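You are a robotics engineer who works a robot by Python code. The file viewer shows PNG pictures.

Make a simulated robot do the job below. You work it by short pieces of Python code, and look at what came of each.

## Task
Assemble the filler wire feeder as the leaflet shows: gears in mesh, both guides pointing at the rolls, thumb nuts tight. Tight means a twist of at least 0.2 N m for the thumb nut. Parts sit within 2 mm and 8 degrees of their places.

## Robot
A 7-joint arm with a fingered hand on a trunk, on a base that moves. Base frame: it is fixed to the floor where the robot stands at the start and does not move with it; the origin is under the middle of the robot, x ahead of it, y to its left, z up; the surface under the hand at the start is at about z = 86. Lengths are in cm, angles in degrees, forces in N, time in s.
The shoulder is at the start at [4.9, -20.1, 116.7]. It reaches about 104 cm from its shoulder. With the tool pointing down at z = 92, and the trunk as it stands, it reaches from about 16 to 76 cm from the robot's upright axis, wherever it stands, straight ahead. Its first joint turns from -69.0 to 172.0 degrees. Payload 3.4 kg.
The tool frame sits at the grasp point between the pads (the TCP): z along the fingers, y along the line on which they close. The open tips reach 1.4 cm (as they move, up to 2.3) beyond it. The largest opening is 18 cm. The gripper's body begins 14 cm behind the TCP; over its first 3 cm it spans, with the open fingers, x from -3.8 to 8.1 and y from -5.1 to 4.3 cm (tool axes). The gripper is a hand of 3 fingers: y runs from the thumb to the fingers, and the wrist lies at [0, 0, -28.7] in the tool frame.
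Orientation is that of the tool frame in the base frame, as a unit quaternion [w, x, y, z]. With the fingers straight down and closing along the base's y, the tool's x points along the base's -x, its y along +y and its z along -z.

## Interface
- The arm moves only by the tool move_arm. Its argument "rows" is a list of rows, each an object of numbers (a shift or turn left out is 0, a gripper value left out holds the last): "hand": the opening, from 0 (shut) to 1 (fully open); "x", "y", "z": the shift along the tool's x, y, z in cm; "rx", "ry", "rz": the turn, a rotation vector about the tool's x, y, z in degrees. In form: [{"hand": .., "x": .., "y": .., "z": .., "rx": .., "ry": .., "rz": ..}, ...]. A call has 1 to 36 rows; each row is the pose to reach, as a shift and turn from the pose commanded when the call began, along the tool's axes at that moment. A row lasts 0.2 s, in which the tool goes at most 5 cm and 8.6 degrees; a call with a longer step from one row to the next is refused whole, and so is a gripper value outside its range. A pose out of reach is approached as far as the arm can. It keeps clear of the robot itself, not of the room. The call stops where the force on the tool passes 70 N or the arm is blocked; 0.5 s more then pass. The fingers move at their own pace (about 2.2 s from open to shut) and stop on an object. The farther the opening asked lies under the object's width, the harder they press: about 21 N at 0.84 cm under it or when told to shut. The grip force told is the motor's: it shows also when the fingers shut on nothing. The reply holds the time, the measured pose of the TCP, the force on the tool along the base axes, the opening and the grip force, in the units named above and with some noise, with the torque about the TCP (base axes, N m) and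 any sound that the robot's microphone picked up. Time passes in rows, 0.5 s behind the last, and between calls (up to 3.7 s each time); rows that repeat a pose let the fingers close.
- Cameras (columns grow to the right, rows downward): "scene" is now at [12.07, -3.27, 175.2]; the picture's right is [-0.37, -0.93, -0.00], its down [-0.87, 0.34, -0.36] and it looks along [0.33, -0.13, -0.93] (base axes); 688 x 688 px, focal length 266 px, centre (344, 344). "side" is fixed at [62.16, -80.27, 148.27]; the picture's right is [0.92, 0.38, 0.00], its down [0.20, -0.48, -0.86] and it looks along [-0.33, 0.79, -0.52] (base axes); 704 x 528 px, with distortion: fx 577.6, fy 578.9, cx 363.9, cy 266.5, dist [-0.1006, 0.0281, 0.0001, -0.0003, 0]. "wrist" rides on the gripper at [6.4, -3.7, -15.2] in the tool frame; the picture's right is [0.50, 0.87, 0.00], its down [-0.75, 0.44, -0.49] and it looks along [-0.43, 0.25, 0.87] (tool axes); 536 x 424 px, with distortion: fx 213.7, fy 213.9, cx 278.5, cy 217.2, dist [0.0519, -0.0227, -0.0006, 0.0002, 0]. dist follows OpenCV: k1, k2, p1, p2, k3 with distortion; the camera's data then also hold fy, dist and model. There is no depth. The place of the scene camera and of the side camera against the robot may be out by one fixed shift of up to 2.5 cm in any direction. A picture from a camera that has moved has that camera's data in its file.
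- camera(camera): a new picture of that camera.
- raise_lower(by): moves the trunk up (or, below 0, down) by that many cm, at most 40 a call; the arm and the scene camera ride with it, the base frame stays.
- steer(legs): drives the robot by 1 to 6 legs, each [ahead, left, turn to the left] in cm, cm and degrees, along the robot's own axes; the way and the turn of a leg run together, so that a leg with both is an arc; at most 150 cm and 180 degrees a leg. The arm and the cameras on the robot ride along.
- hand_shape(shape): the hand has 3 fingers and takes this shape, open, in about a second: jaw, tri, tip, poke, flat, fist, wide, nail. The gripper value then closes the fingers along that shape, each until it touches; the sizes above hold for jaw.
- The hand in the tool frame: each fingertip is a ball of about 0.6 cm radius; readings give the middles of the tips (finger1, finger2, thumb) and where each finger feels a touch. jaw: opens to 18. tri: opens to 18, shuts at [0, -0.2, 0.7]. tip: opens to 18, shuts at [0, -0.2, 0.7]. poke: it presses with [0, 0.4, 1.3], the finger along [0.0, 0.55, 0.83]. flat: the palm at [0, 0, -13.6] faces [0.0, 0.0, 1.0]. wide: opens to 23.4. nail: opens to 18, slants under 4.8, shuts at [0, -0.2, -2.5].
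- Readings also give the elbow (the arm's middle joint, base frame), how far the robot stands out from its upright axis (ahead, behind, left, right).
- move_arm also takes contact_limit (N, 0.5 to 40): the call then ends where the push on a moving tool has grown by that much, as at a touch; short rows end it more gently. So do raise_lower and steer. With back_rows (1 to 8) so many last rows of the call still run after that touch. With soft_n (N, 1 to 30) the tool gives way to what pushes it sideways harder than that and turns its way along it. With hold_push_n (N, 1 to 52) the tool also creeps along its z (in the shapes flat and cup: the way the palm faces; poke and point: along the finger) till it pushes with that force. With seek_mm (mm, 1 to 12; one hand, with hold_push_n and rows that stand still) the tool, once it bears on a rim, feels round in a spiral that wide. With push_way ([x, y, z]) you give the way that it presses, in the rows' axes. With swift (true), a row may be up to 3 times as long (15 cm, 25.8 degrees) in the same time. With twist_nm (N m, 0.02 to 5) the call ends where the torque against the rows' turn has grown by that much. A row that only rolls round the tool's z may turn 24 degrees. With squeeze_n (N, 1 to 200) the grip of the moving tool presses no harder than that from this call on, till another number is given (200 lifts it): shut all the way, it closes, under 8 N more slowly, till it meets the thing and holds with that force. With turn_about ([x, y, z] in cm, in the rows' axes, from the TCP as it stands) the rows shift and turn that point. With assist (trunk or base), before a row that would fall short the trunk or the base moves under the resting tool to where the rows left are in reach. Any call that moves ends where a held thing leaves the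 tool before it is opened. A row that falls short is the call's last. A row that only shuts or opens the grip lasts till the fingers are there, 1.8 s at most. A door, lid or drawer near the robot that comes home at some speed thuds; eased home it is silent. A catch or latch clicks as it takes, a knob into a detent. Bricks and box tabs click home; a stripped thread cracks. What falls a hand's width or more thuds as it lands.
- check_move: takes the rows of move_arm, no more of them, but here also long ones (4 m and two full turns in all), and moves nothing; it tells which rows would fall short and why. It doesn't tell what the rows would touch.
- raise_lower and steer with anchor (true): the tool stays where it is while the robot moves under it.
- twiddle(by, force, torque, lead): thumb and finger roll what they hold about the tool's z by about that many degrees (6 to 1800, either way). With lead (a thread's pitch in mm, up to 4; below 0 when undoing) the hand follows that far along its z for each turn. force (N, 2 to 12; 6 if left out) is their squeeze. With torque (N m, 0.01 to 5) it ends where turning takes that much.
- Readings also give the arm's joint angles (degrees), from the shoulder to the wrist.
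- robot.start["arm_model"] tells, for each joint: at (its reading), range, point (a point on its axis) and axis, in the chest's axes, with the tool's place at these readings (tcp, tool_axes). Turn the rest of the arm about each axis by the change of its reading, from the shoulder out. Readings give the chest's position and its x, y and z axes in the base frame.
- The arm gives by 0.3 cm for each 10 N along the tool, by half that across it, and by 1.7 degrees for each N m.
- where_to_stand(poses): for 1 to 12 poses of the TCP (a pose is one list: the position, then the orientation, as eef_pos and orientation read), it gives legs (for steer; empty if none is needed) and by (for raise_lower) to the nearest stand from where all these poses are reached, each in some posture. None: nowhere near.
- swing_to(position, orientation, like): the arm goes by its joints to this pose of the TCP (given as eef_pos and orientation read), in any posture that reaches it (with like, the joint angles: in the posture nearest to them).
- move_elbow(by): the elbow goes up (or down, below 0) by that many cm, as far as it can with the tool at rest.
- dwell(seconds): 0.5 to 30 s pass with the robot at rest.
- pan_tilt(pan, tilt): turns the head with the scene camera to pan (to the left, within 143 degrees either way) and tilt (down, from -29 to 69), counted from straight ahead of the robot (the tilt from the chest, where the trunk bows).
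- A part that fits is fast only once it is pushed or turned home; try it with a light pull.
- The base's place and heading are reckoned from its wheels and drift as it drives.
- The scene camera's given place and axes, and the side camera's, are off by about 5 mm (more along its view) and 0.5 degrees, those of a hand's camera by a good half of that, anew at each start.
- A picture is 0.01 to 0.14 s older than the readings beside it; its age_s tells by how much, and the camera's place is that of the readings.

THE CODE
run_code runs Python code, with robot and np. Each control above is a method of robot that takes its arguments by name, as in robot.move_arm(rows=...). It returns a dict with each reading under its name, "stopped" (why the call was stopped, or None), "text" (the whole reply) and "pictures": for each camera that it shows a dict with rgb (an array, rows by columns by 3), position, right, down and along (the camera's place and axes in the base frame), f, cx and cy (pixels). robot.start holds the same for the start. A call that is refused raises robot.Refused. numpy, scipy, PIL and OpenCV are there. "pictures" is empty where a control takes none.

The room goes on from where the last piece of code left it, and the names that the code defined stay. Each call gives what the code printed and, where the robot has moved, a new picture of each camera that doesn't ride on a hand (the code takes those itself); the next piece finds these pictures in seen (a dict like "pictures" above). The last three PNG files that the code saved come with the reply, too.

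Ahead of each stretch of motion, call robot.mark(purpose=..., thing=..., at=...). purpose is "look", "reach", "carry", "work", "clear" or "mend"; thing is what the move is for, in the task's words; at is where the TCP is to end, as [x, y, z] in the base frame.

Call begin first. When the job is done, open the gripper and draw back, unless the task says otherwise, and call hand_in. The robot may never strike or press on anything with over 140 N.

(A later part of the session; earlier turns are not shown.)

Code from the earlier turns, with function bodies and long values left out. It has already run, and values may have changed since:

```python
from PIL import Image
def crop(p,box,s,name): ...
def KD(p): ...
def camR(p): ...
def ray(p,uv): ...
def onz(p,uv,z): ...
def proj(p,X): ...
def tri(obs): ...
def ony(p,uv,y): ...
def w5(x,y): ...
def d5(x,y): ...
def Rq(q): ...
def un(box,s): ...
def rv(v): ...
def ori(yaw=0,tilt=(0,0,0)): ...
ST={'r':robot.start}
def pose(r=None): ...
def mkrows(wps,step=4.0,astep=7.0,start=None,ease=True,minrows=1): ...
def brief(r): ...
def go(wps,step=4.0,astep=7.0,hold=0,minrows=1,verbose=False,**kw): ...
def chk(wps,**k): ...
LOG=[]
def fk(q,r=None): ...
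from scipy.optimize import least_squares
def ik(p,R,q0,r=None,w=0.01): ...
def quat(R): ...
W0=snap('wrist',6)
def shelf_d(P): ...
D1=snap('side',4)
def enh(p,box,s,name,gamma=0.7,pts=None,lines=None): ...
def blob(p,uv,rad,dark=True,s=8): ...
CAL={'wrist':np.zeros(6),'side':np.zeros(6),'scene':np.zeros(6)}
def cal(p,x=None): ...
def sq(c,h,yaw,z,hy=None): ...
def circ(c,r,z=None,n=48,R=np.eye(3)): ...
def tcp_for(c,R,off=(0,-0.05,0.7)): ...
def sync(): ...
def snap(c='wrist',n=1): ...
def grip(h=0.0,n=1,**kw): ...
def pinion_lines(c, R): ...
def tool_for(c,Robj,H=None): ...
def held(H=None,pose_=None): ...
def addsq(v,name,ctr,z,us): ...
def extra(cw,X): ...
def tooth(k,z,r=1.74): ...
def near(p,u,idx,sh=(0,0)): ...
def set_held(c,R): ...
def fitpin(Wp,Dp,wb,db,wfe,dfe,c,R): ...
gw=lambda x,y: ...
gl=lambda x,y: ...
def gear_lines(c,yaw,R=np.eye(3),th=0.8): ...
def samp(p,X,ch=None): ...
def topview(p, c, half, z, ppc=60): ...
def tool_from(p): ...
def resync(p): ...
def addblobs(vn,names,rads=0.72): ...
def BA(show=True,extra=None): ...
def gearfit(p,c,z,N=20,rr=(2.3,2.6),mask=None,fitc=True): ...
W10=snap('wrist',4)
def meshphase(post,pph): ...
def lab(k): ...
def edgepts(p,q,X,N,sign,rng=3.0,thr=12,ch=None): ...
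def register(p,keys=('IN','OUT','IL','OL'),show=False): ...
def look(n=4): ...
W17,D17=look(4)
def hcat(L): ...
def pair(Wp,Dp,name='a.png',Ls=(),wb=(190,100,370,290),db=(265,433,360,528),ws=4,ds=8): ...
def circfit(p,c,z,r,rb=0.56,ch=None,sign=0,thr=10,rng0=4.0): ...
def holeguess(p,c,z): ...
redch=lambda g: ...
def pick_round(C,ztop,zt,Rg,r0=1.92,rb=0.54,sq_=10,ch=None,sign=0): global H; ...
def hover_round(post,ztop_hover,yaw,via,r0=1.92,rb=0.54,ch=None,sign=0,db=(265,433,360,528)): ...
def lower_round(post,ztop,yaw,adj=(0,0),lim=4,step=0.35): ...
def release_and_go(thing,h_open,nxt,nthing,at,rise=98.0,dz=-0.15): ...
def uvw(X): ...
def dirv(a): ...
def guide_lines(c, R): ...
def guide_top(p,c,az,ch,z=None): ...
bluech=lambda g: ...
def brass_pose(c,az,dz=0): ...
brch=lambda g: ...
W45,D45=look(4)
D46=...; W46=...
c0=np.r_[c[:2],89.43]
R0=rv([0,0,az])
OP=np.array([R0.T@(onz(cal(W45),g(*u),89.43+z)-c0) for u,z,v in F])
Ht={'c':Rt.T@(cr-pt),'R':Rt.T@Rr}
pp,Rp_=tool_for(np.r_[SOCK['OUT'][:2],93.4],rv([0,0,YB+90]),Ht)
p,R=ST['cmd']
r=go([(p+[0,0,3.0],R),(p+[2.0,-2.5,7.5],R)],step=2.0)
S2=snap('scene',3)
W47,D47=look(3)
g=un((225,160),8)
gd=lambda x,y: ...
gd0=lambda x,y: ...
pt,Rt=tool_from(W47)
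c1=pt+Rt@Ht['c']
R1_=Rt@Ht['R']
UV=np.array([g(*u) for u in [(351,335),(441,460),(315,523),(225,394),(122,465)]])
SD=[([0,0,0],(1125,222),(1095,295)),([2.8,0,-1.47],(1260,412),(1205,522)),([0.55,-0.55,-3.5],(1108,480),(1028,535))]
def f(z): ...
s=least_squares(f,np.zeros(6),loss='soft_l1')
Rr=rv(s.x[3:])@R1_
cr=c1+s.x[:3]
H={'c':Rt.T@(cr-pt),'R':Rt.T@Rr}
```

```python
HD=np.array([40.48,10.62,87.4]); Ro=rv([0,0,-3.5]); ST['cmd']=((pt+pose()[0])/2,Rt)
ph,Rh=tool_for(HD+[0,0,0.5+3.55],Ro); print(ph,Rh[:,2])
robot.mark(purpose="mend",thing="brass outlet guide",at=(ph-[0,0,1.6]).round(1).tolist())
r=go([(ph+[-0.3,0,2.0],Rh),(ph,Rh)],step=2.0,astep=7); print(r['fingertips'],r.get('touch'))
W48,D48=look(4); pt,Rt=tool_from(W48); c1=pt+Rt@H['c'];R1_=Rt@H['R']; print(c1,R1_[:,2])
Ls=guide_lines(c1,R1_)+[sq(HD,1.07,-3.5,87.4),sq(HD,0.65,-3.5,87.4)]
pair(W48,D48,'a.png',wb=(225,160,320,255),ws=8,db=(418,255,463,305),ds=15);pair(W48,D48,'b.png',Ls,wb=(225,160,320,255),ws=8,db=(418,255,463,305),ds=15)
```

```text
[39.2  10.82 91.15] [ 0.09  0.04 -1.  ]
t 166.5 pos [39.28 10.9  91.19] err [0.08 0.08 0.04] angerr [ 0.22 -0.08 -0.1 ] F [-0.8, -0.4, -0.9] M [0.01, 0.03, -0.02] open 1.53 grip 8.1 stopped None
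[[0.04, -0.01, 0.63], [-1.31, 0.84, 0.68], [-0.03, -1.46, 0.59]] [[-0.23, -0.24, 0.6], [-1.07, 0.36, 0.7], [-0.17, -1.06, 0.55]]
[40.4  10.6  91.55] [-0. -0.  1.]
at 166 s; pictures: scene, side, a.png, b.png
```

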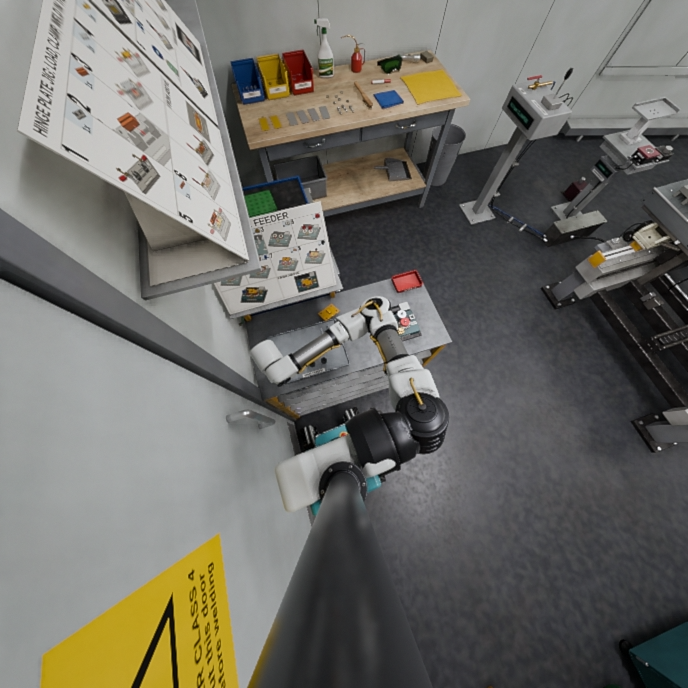

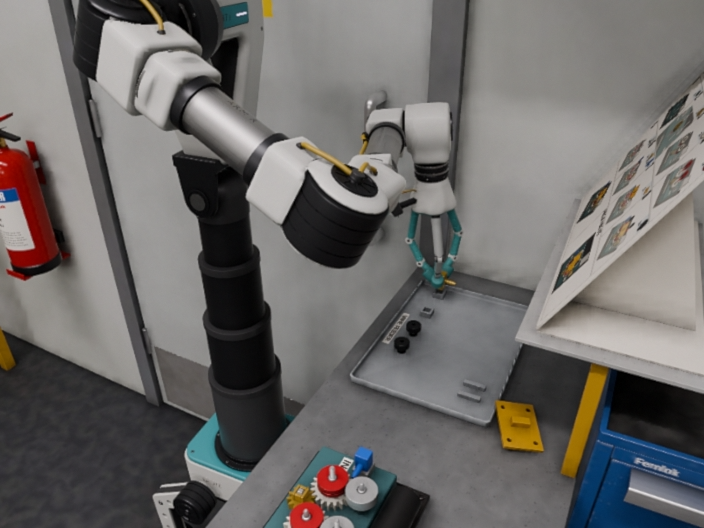

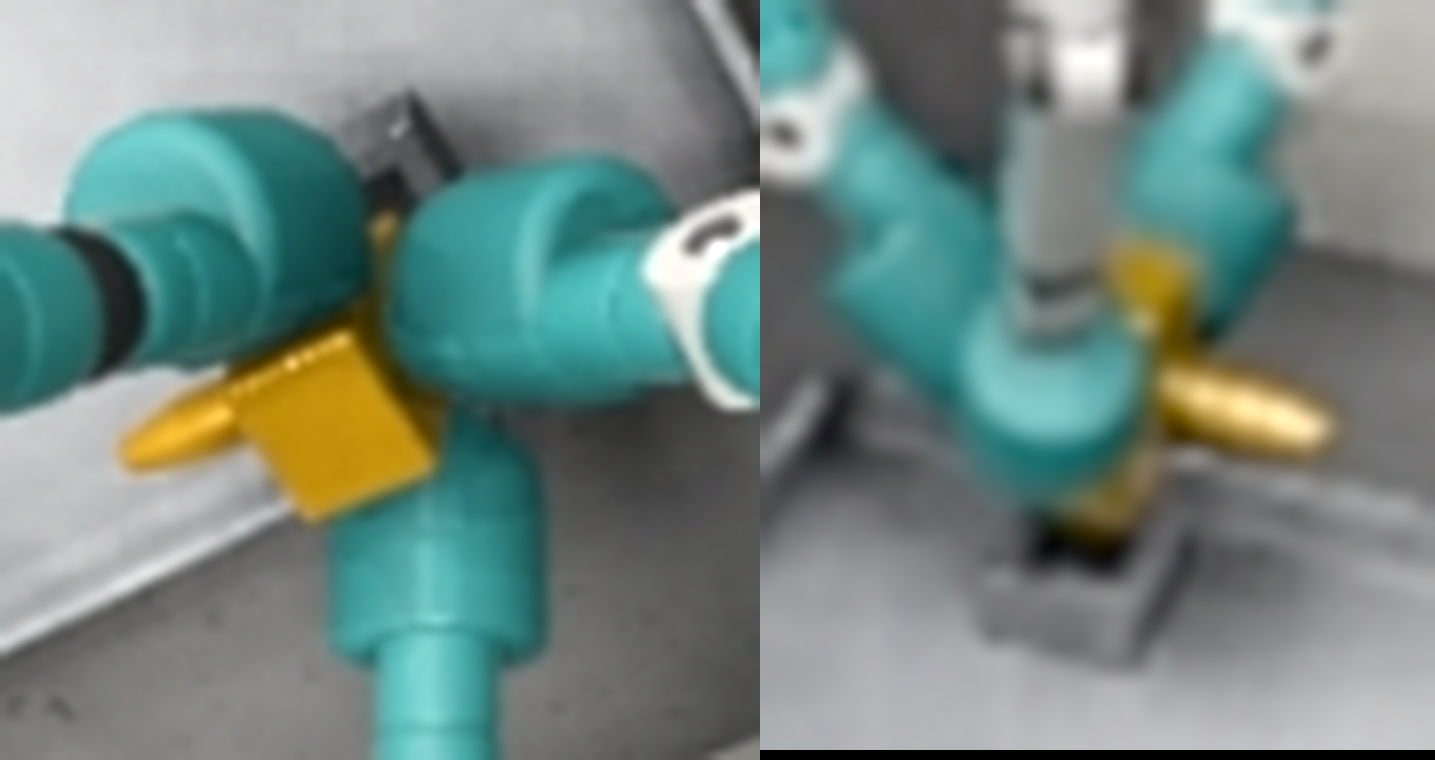

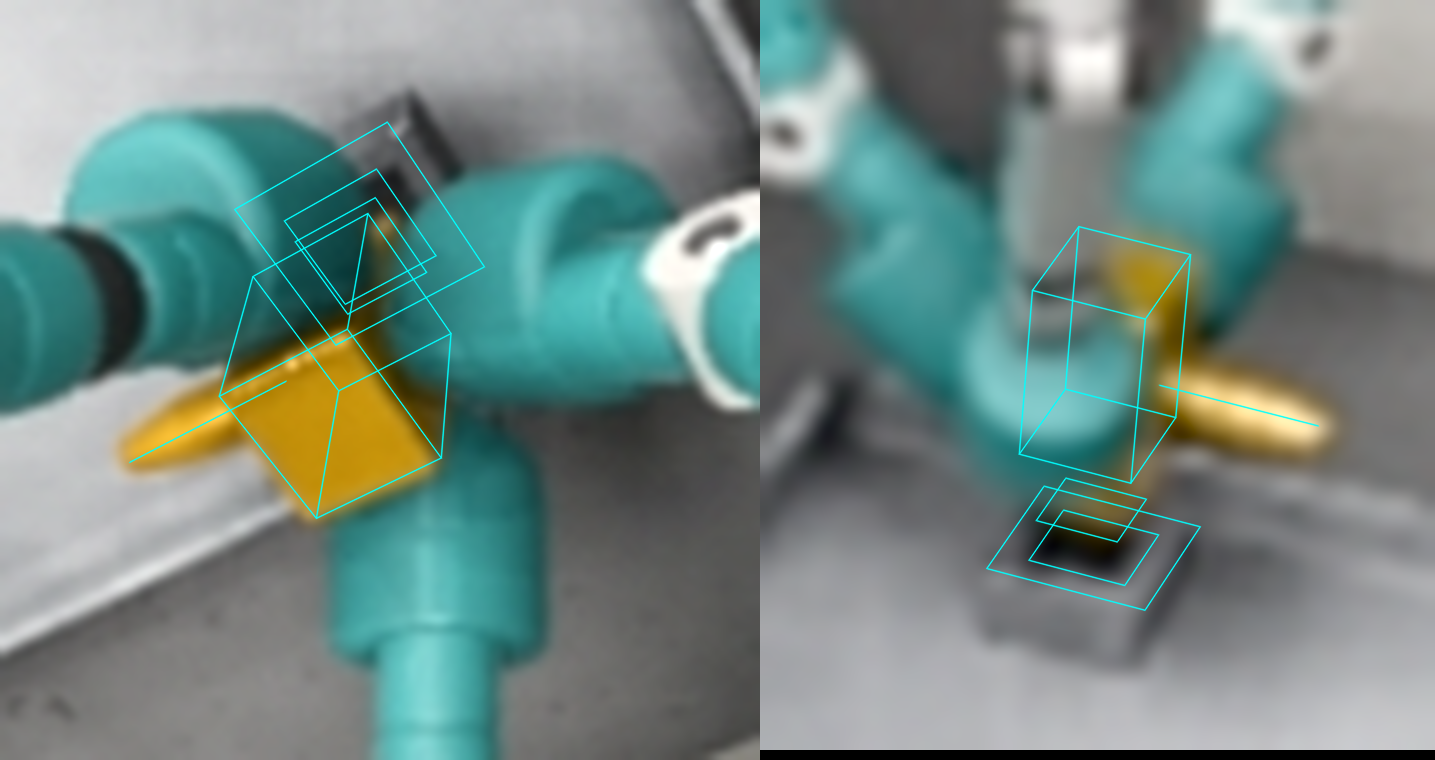

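```python
p,R=ST['cmd']
r=go([(p+[-0.14,0,-0.25],R),(p+[-0.14,0,-1.75],R)],step=0.3,contact_limit=2.5); print(r['fingertips'],r.get('touch'),'top',held()[0])
W49,D49=look(3); pair(W49,D49,'a.png',wb=(225,160,320,255),ws=8,db=(418,255,463,305),ds=15)
```

```text
t 169.6 pos [39.12 10.83 89.49] err [0.06 0.01 0.09] angerr [ 0.2   0.03 -0.21] F [0.7, 0.6, -0.2] M [0.03, 0.02, 0.01] open 1.52 grip 8.0 stopped stopped in row 7: the force on the tool changed by as much as was asked; the commanded pose now lies on the row's line, as far along as the tool got
time_s: 169.6
eef_pos: [39.12, 10.83, 89.49]
orientation: [0.047, -0.212, 0.976, 0.014]
contact_force: [0.7, 0.6, -0.2]
moment: [0.03, 0.02, 0.01]
opening: 1.52
finger_force: 8.0
shape: tip
fingertips: [[0.04, -0.01, 0.63], [-1.31, 0.84, 0.68], [-0.03, -1.46, 0.59]]
touch: [[-0.29, -0.21, 0.58], [-1.09, 0.41, 0.63], [-0.12, -1.09, 0.63]]
joint angles: [63.9, 15.1, -98.1, 117.3, 55.0, -87.8, -10.1]
elbow: [35.86, -26.89, 119.57]
joints allow a turn about the tool's z of: [210.0, -180.0]
trunk travel left (down, up): [-47.5, 6.8]
robot x, y, heading: [0.24, -0.25, 0.2]
stands out: [44.2, 25.6, 23.8, 34.0]
chest position: [0.42, -0.29, 136.84]
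chest axes: [[1.0, 0.0, -0.0051], [0.0, 1.0, 0.0021], [0.0051, -0.0021, 1.0]]
head pan, tilt: [-21.5, 68.8]
stopped in row 7: the force on the tool changed by as much as was asked; the commanded pose now lies on the row's line, as far along as the tool got
[[0.04, -0.01, 0.63], [-1.31, 0.84, 0.68], [-0.03, -1.46, 0.59]] [[-0.29, -0.21, 0.58], [-1.09, 0.41, 0.63], [-0.12, -1.09, 0.63]] top [40.4  10.63 89.79]
at 170 s; pictures: scene, side, a.png
```

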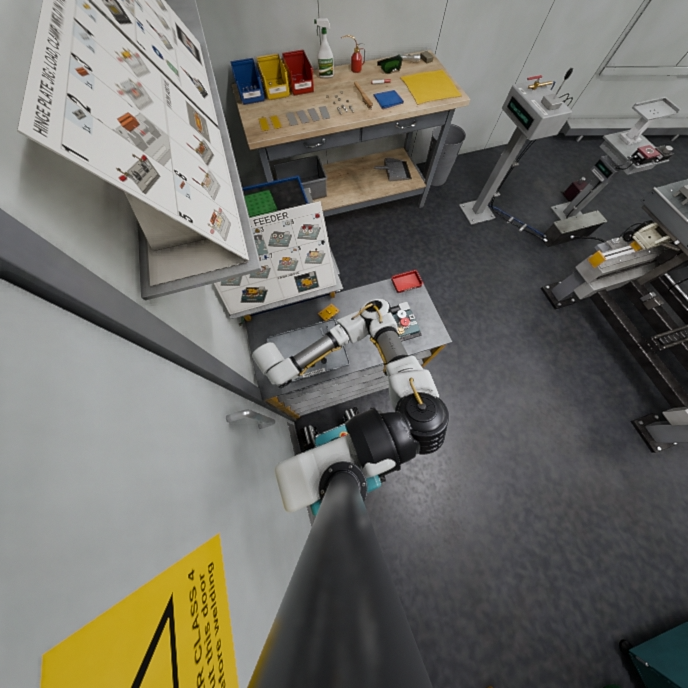

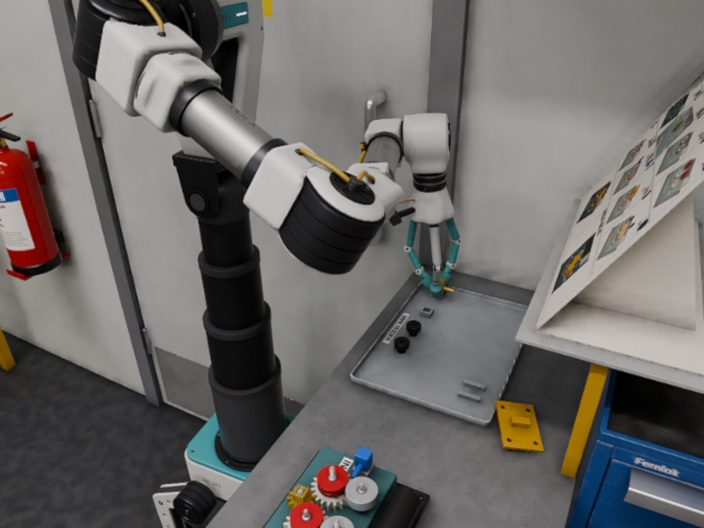

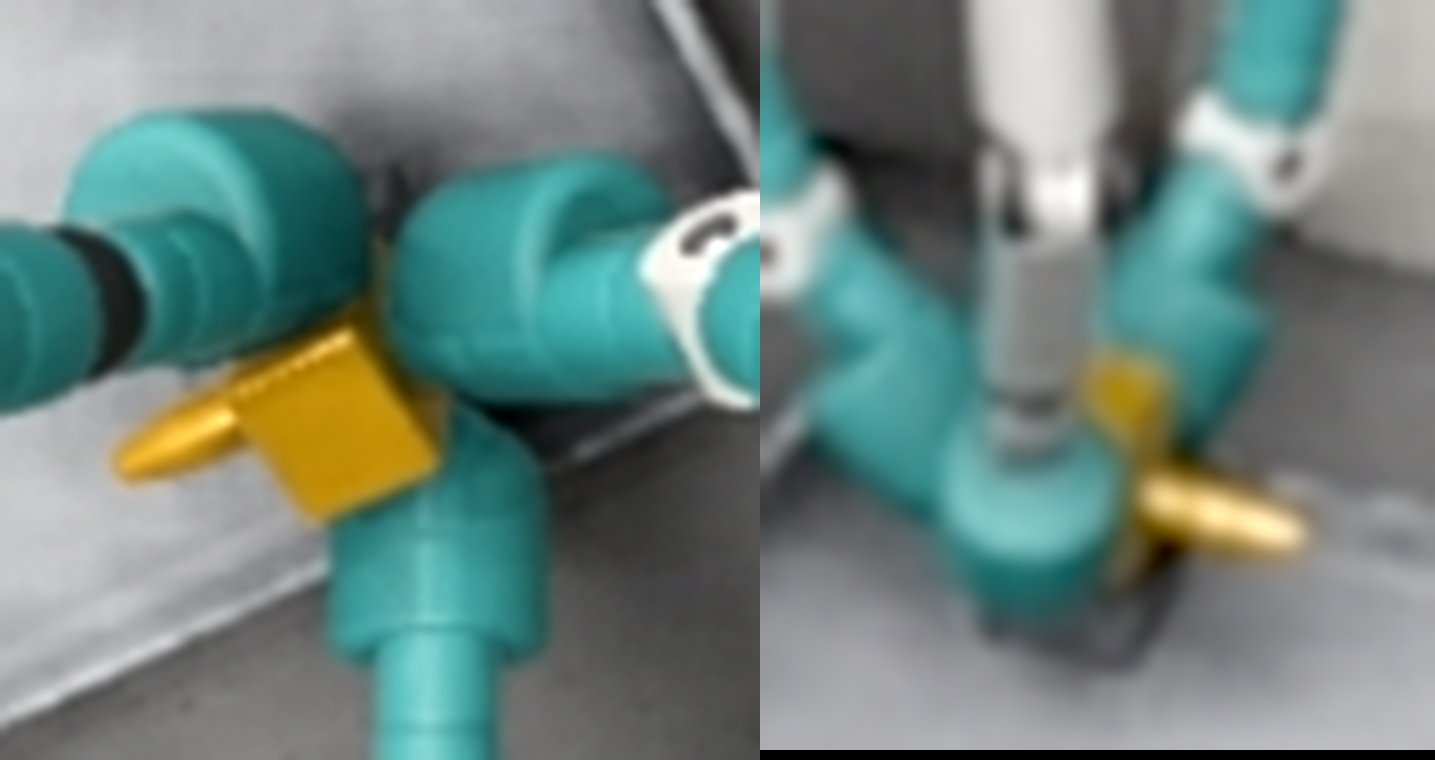

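```python
W,D=look(3); S=snap('scene',2)
Image.fromarray(W['rgb']).resize((1072,848),Image.BICUBIC).save('a.png')
Image.fromarray(D['rgb']).resize((1408,1056),Image.BICUBIC).save('b.png')
Image.fromarray(S['rgb']).resize((1376,1376),Image.BICUBIC).save('c.png')
print(ST['r']['text'])
```

```text
time_s: 169.6
eef_pos: [39.12, 10.83, 89.49]
orientation: [0.047, -0.212, 0.976, 0.014]
contact_force: [0.7, 0.6, -0.2]
moment: [0.03, 0.02, 0.01]
opening: 1.52
finger_force: 8.0
shape: tip
fingertips: [[0.04, -0.01, 0.63], [-1.31, 0.84, 0.68], [-0.03, -1.46, 0.59]]
touch: [[-0.29, -0.21, 0.58], [-1.09, 0.41, 0.63], [-0.12, -1.09, 0.63]]
joint angles: [63.9, 15.1, -98.1, 117.3, 55.0, -87.8, -10.1]
elbow: [35.86, -26.89, 119.57]
joints allow a turn about the tool's z of: [210.0, -180.0]
trunk travel left (down, up): [-47.5, 6.8]
robot x, y, heading: [0.24, -0.25, 0.2]
stands out: [44.2, 25.6, 23.8, 34.0]
chest position: [0.42, -0.29, 136.84]
chest axes: [[1.0, 0.0, -0.0051], [0.0, 1.0, 0.0021], [0.0051, -0.0021, 1.0]]
head pan, tilt: [-21.5, 68.8]
stopped in row 7: the force on the tool changed by as much as was asked; the commanded pose now lies on the row's line, as far along as the tool got
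at 170 s; pictures: a.png, b.png, c.png
```

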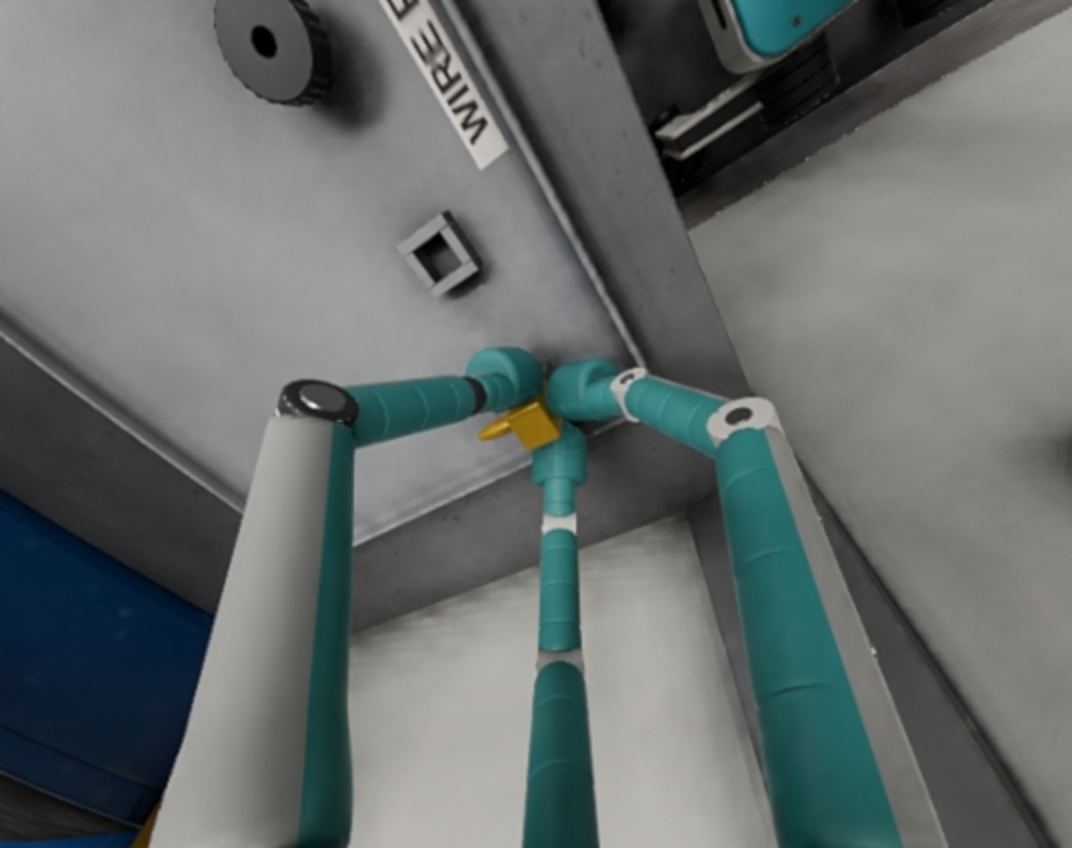

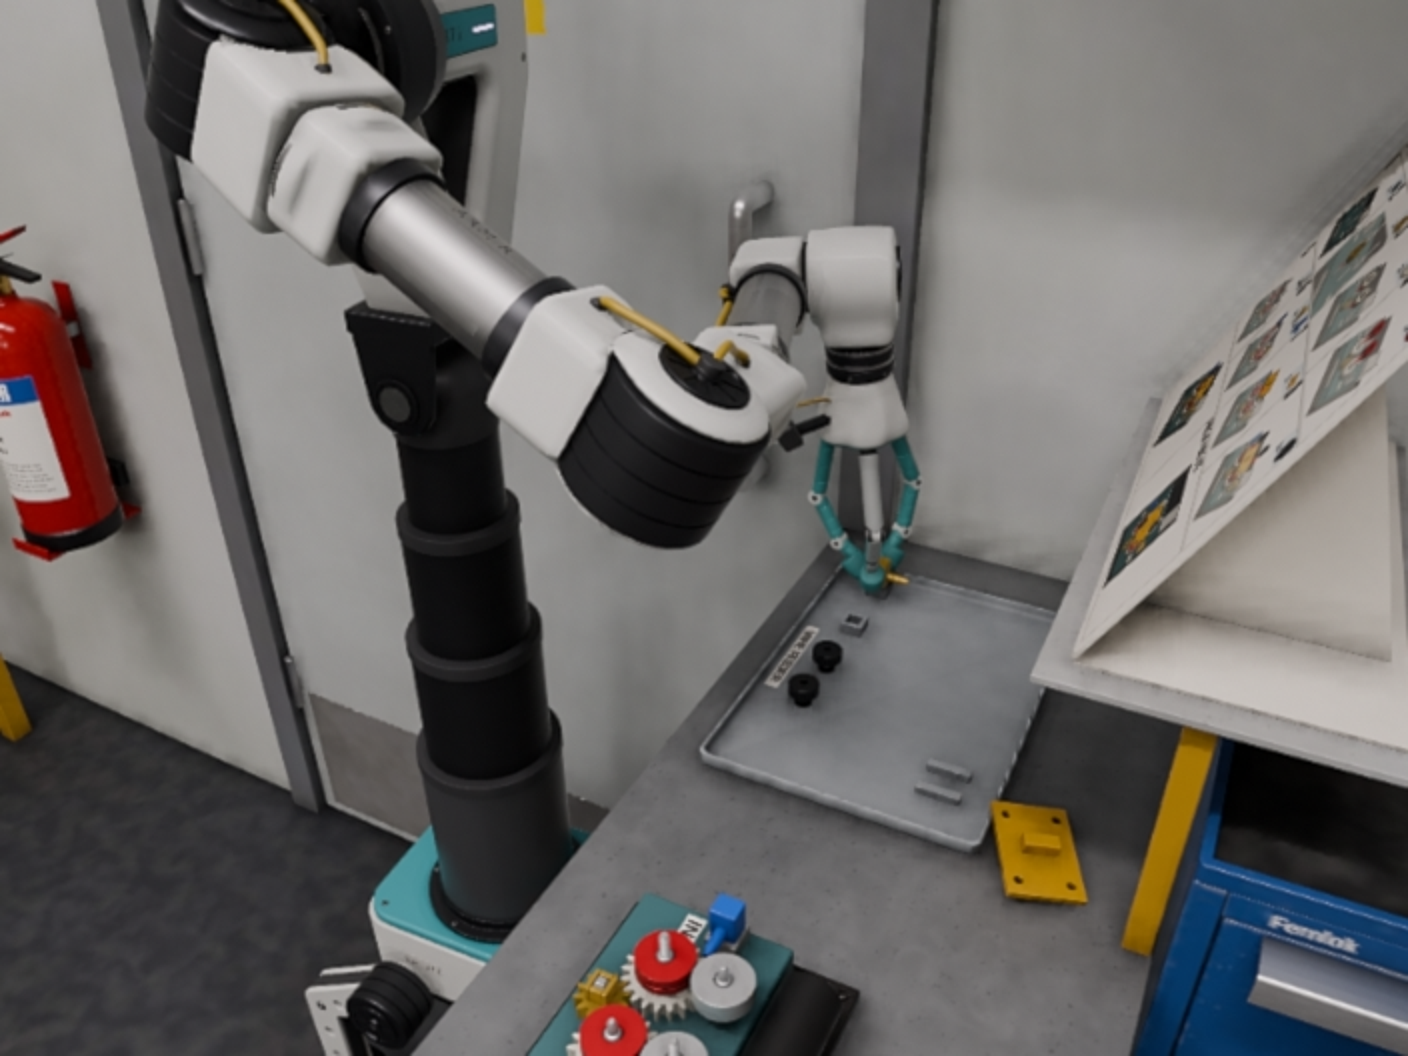

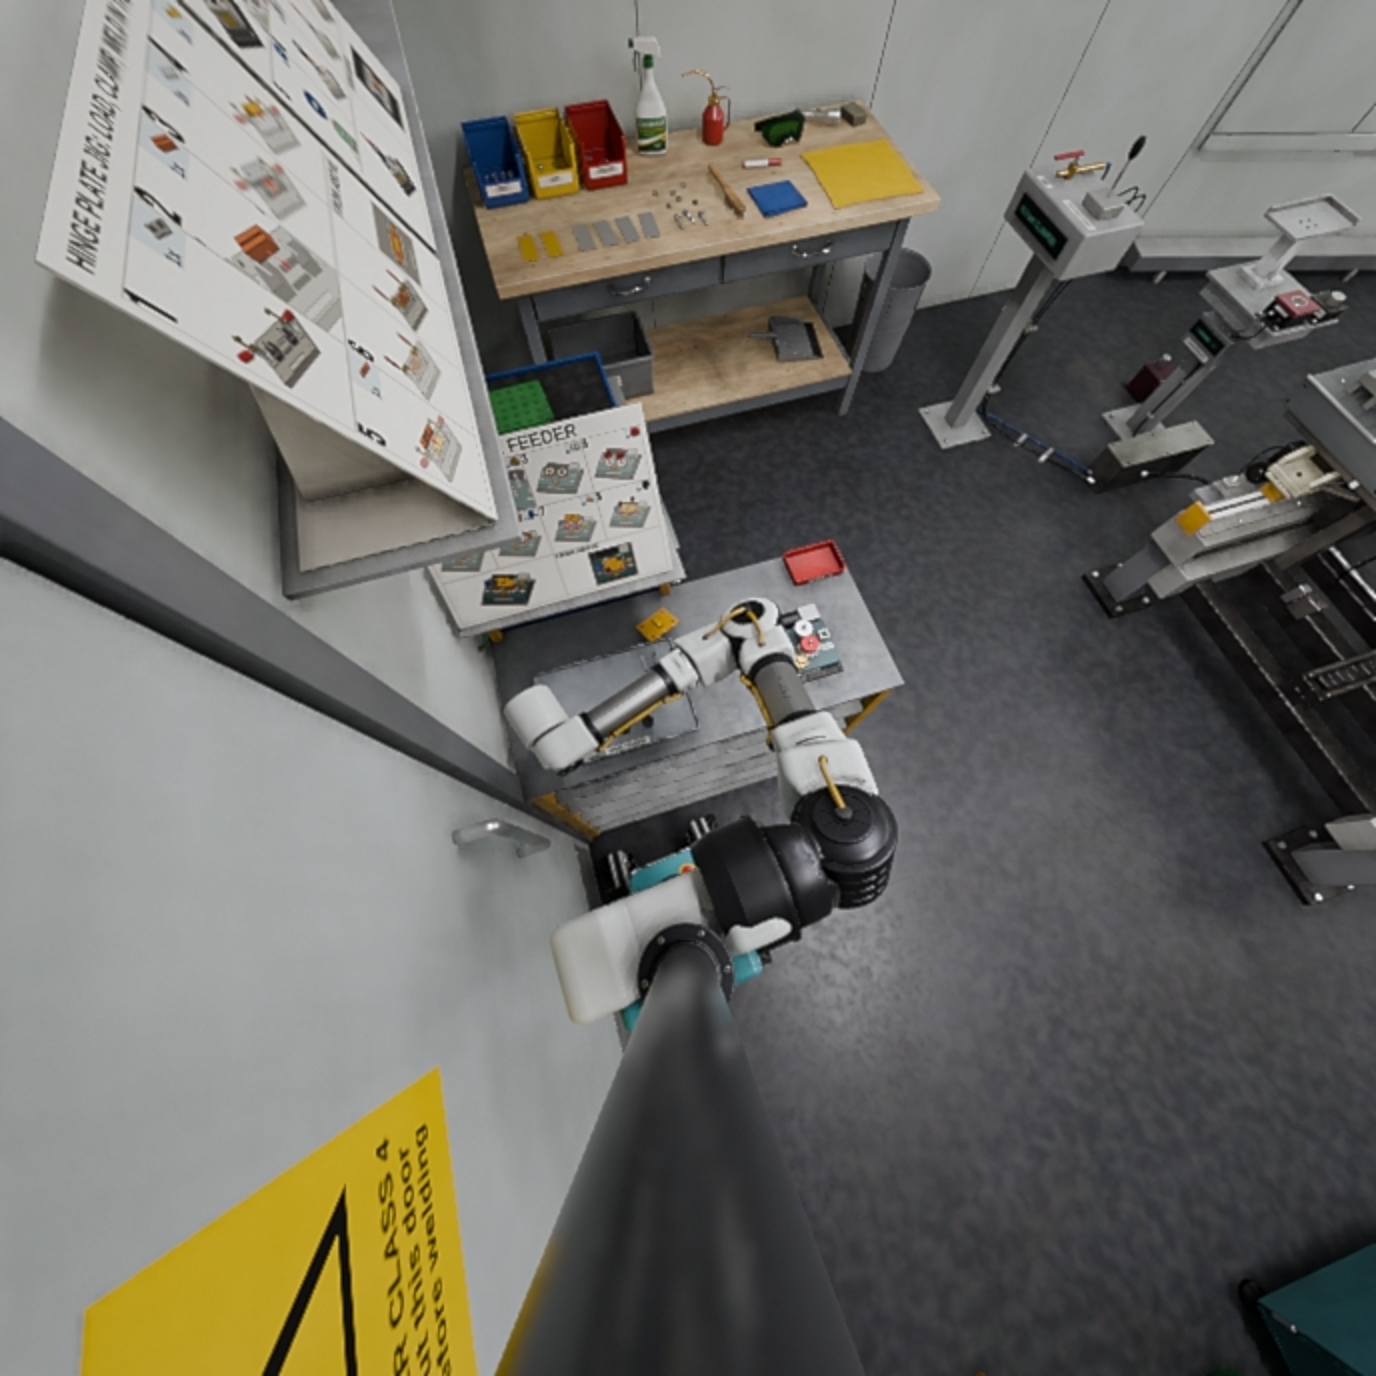

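```python
p,R=ST['cmd']
G0=np.array([40.4,10.63,89.8]); az0=-3.5
robot.mark(purpose="mend",thing="brass guide",at=[39.8,10.7,89.7])
go([(p,R,0.18)],hold=1)
Rg=ori(az0-90)
tg=G0-0.6*dirv(az0); 
wps=[(np.r_[p[:2]+[0.3,-0.05],91.9],ori(25)),(np.r_[tg[:2],92.3],Rg)]
rows,_=mkrows(wps,step=1.5,astep=8)
print(robot.check_move(rows=rows)['text'])
r=go(wps,step=1.5,astep=8,hold=1,verbose=True)
W,D=look(4); resync(W)
pair(W,D,'a.png',guide_lines(G0,rv([0,0,az0])),wb=(200,120,360,280),db=(400,250,480,330),ws=5,ds=10)
```

```text
t 171.0 pos [39.13 10.74 89.4 ] err [ 0.01 -0.09 -0.09] angerr [0. 0. 0.] F [0.8, -0.7, -0.2] M [-0.01, 0.01, 0.0] open 3.2 grip 0.2 stopped None
every row is in reach
fingertips at the last pose, as now bent (base frame): [[41.0, 12.5, 91.6], [40.8, 8.6, 91.6], [37.5, 10.8, 91.5]]
t 175.1 pos [39.74 10.62 92.29] err [-0.06 -0.05 -0.01] angerr [0.09 0.24 0.42] F [0.6, 0.6, 1.0] M [-0.02, 0.01, -0.03] open 3.2 grip 0.1 stopped None
time_s: 175.1
eef_pos: [39.74, 10.62, 92.29]
orientation: [-0.002, 0.726, 0.688, -0.001]
contact_force: [0.6, 0.6, 1.0]
moment: [-0.02, 0.01, -0.03]
opening: 3.2
finger_force: 0.1
shape: tip
fingertips: [[1.88, 1.04, 0.72], [-2.03, 1.11, 0.64], [-0.03, -2.29, 0.86]]
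joint angles: [56.2, 12.2, -83.6, 113.7, 58.7, -101.4, 99.5]
elbow: [34.11, -24.92, 115.83]
joints allow a turn about the tool's z of: [80.0, -280.0]
trunk travel left (down, up): [-47.5, 6.8]
robot x, y, heading: [0.24, -0.25, 0.2]
stands out: [44.3, 25.6, 23.8, 31.9]
chest position: [0.43, -0.27, 136.79]
chest axes: [[1.0, 0.0, -0.0051], [0.0, 1.0, 0.0019], [0.0051, -0.0019, 1.0]]
head pan, tilt: [-21.5, 68.8]
tool [39.72 10.77 92.33] [39.74 10.62 92.29]
at 175 s; pictures: scene, side, a.png
```

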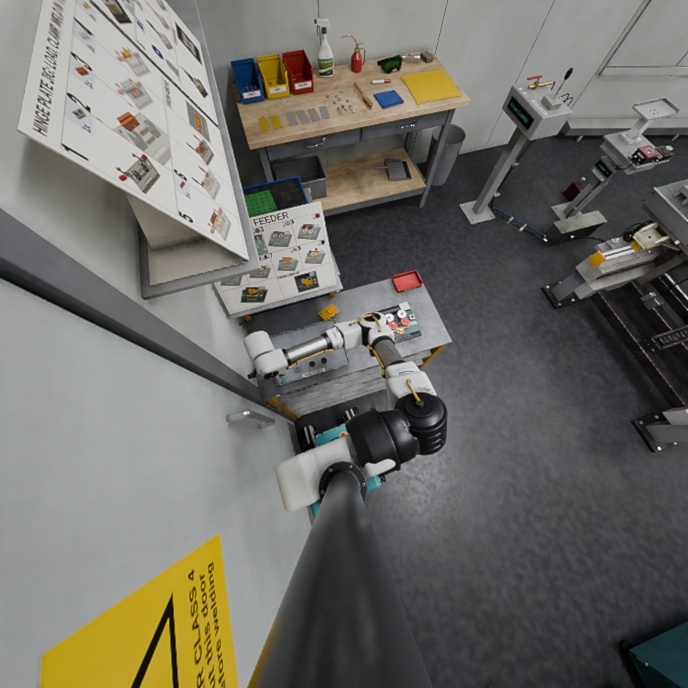

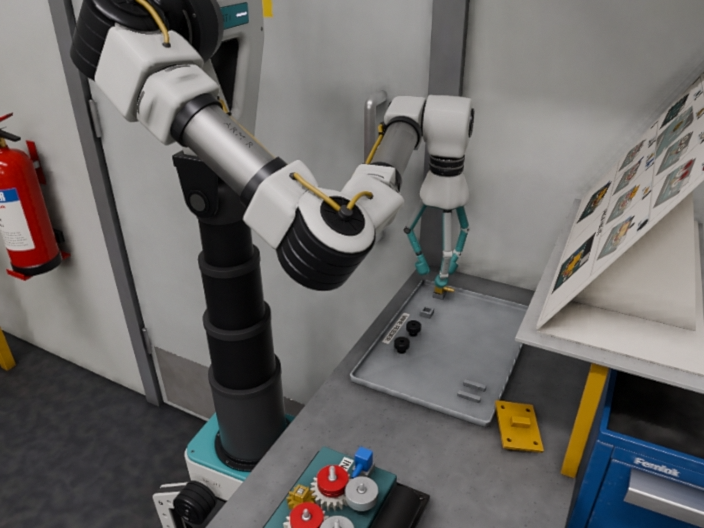

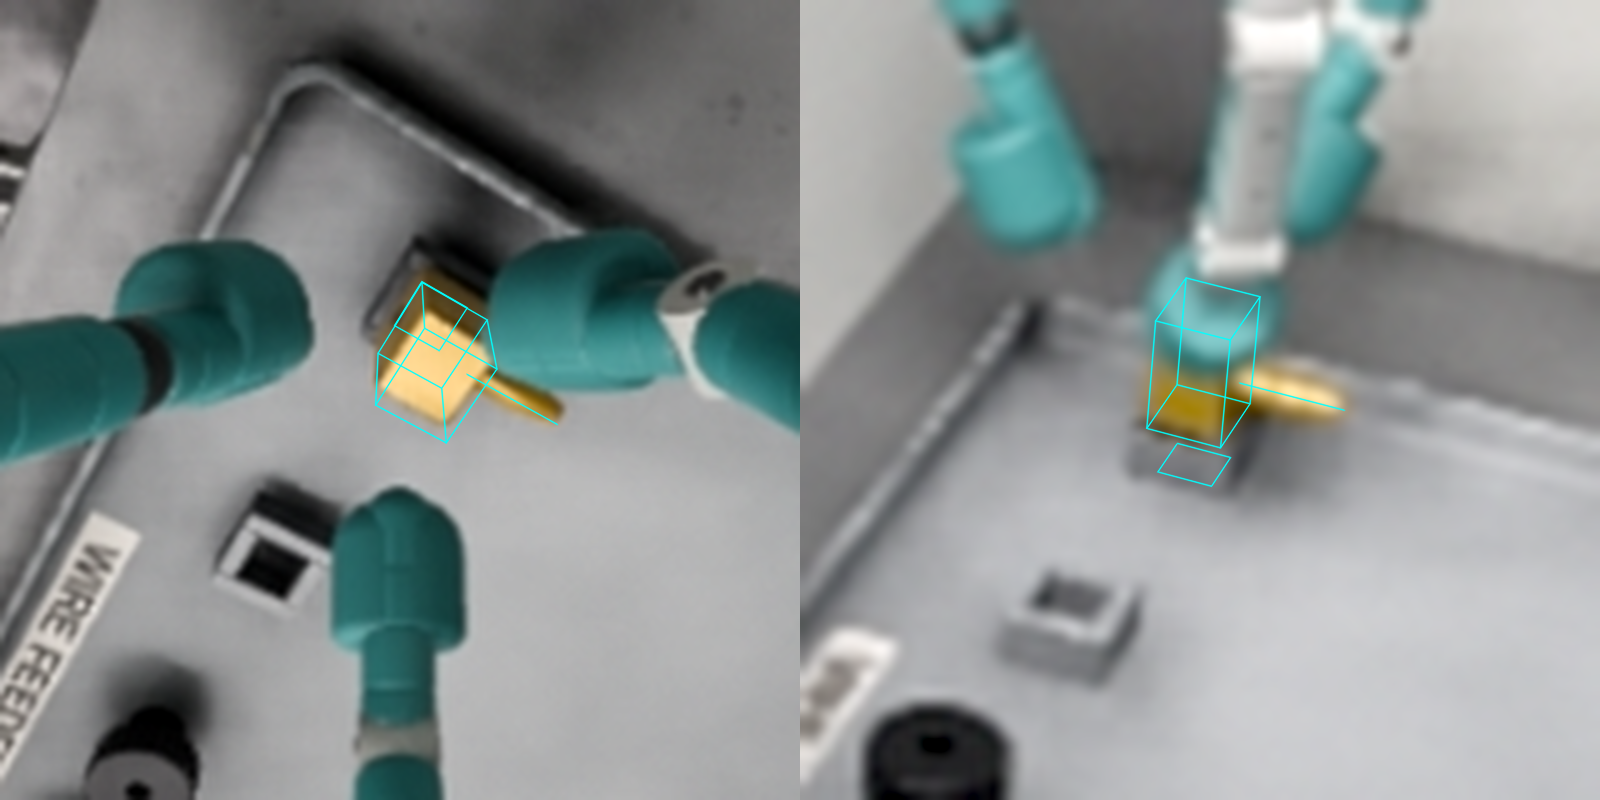

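```python
c,az=guide_top(W,G0+[0.1,0.15,0],az0,brch)
print(c,az, ST['cmd'][0])
Wg=W
pair(W,D,'a.png',guide_lines(c,rv([0,0,az])),wb=(250,150,330,230),db=(420,270,470,320),ws=10,ds=16)
# fingers relative to guide when closed
p,R=ST['cmd']; print(rv([0,0,-az])@(p-c))
```

```text
guide [40.14 10.93 -5.97] n 36 mad 0.27
[40.14 10.93 89.8 ] -5.974134156380308 [39.73 10.7  92.31]
[-0.38 -0.28  2.51]
at 175 s; pictures: a.png
```

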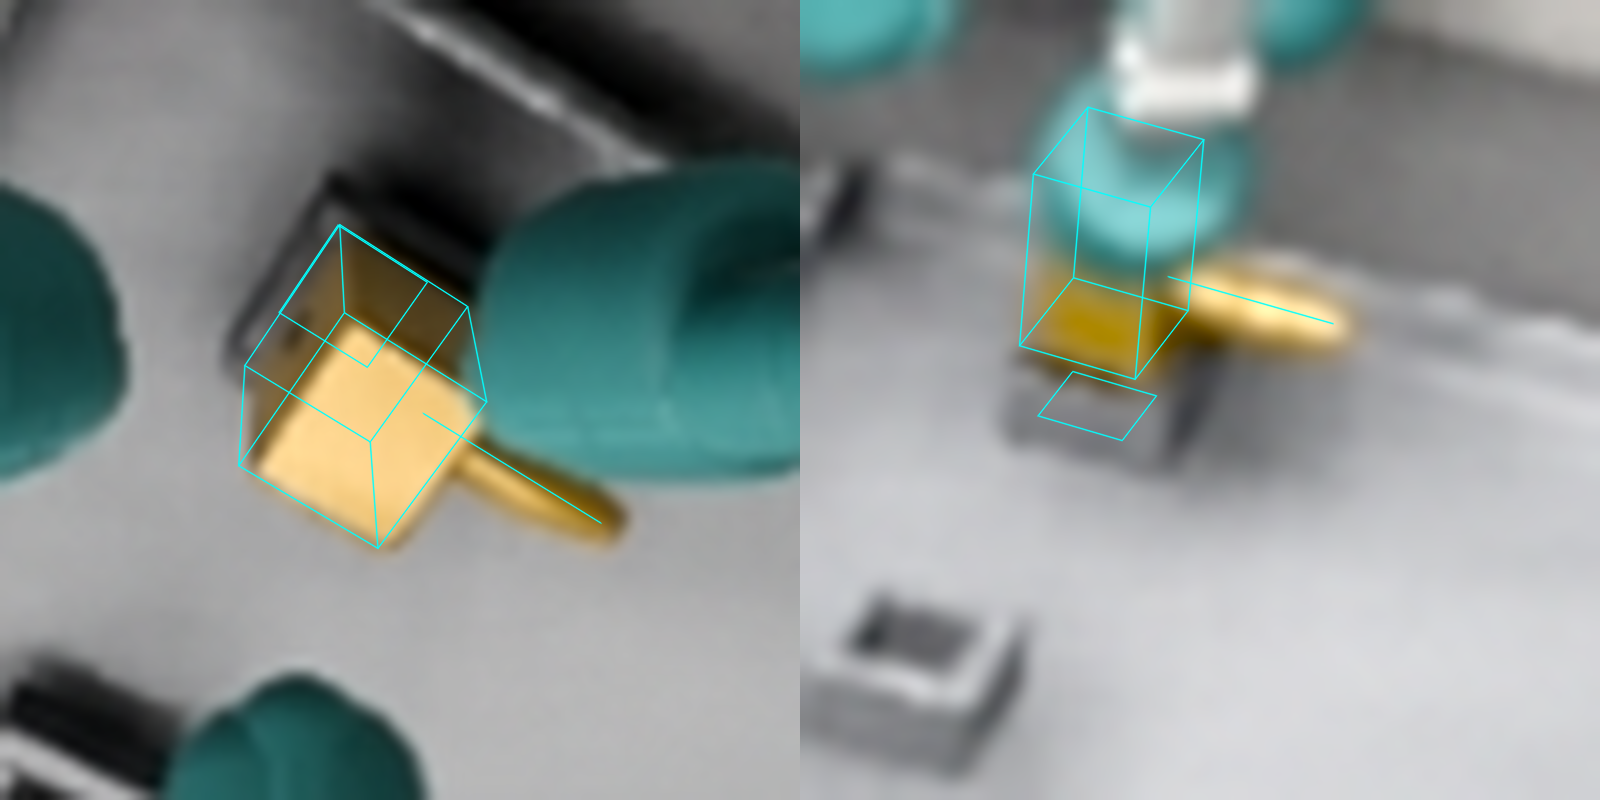

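```python
p,R=ST['cmd']
tips=[p+R@np.array(t) for t in ST['r']['fingertips']]
Ls=[circ(t,0.6) for t in tips]+[circ(t,0.05) for t in tips]
Ls+=[circ([39.47,-2.69,88.45],1.3),circ([39.13,-7.86,88.45],1.3)]
Wprev=[q for q in LOG if q['cam']=='wrist'][-2]
# other holder
hp=onz(cal(Wprev),(440/2-.25,257/2-.25),87.4); print('holder2 from previous picture',hp)
u=un((200,120,360,280),5); hp2=onz(cal(W),u(272,567),87.4); print('holder2 now',hp2)
u=un((400,250,480,330),10); print('holder2 side',onz(cal(D),u(1070-800,600),87.4))
print(tri([(cal(Wprev),(440/2-.25,257/2-.25)),(cal(W),un((200,120,360,280),5)(272,567)),(cal(D),u(270,600))]))
pair(W,D,'a.png',Ls+guide_lines(c,rv([0,0,az])),wb=(170,120,370,320),db=(390,240,490,340),ws=4,ds=8)
print(CAL)
```

```text
holder2 from previous picture [39.86  4.03 87.4 ]
holder2 now [39.78  4.19 87.4 ]
holder2 side [39.96  3.75 87.4 ]
(array([39.88,  4.04, 87.2 ]), [0.056025378876521766, 0.0618655012113191, 0.008586274997321602])
{'wrist': array([-0.17, -0.15,  0.09, -0.04, -0.07, -0.23]), 'side': array([-0.02, -0.45, -0.61, -0.16,  0.05, -0.29]), 'scene': array([0., 0., 0., 0., 0., 0.])}
at 175 s; pictures: a.png
```

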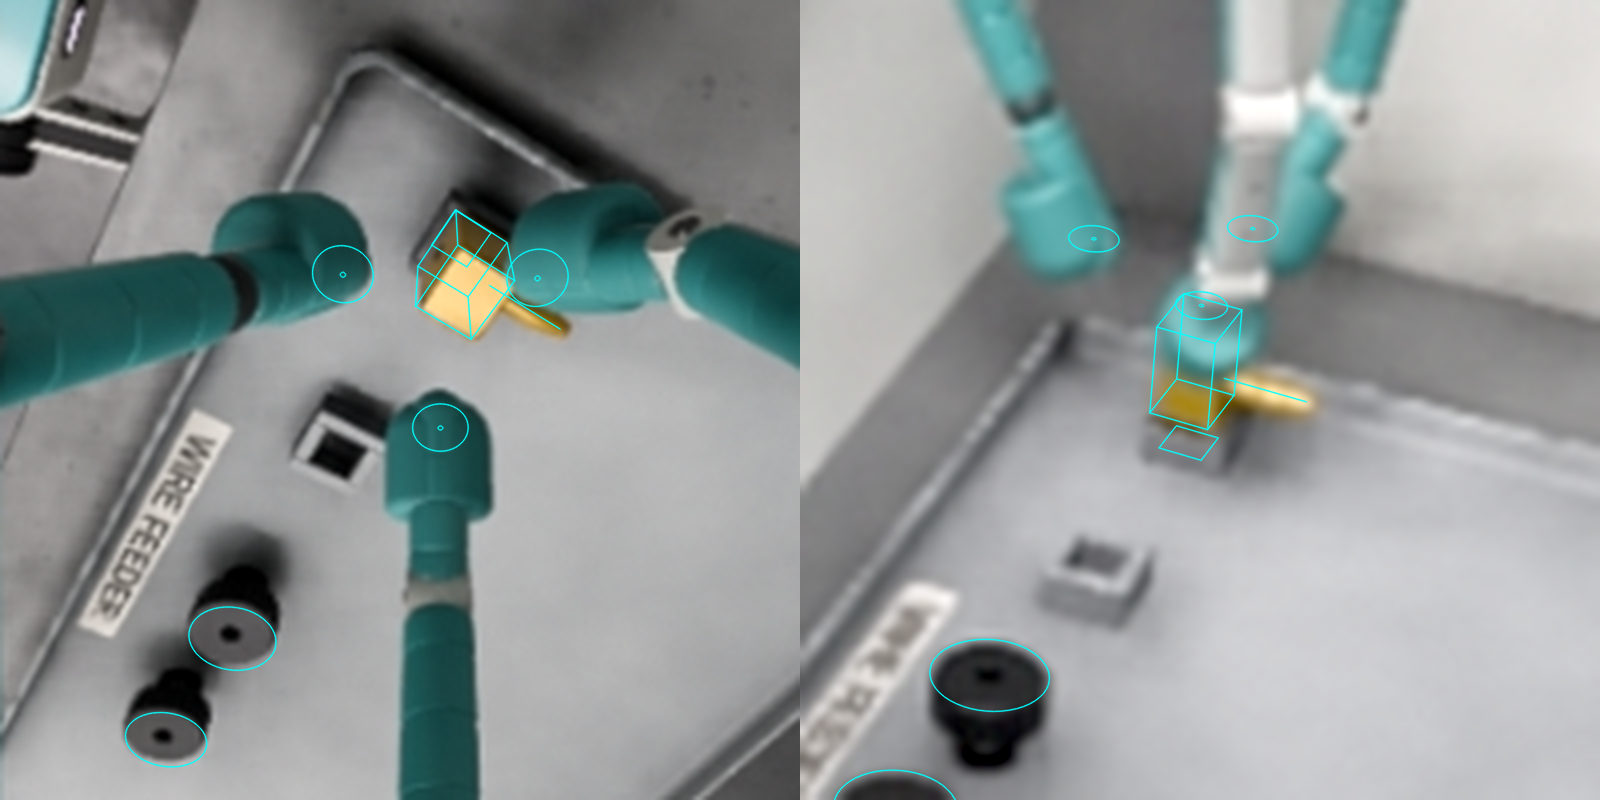

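```python
G1=np.array([40.22,10.78,89.68]); az1=-5.0
Rg=ori(az1-90); tg=G1-0.6*dirv(az1); tg[2]=89.55
robot.mark(purpose="reach",thing="brass guide",at=list(tg.round(1)))
r=go([(np.r_[tg[:2],91.3],Rg),(tg,Rg)],step=1.2,hold=1,contact_limit=4)
if not r['stopped']:
    r=grip(0.0,2,squeeze_n=7)
W,D=look(4); resync(W)
pair(W,D,'a.png',guide_lines(G1,rv([0,0,az1])),wb=(230,150,330,250),db=(420,265,470,315),ws=8,ds=16)
```

```text
t 177.0 pos [39.75 10.74 89.49] err [ 0.13 -0.09 -0.06] angerr [-0.18 -0.32 -0.11] F [-0.6, 0.1, -0.4] M [-0.04, -0.01, 0.02] open 3.2 grip 0.1 stopped None
t 179.1 pos [39.77 10.77 89.48] err [ 0.15 -0.06 -0.07] angerr [-0.18 -0.48 -0.11] F [0.7, -0.1, 0.1] M [-0.01, -0.01, -0.01] open 1.07 grip 6.5 stopped None
[[1.27, 0.74, 0.7], [-1.33, 0.71, 0.71], [0.06, -0.48, 0.62]] ['touch: [[0.95, 0.67, 0.78], [-0.9, 0.69, 0.69], [-0.03, 0.09, 0.6]]']
tool [39.52 10.85 89.44] [39.77 10.77 89.48]
at 179 s; pictures: scene, side, a.png
```

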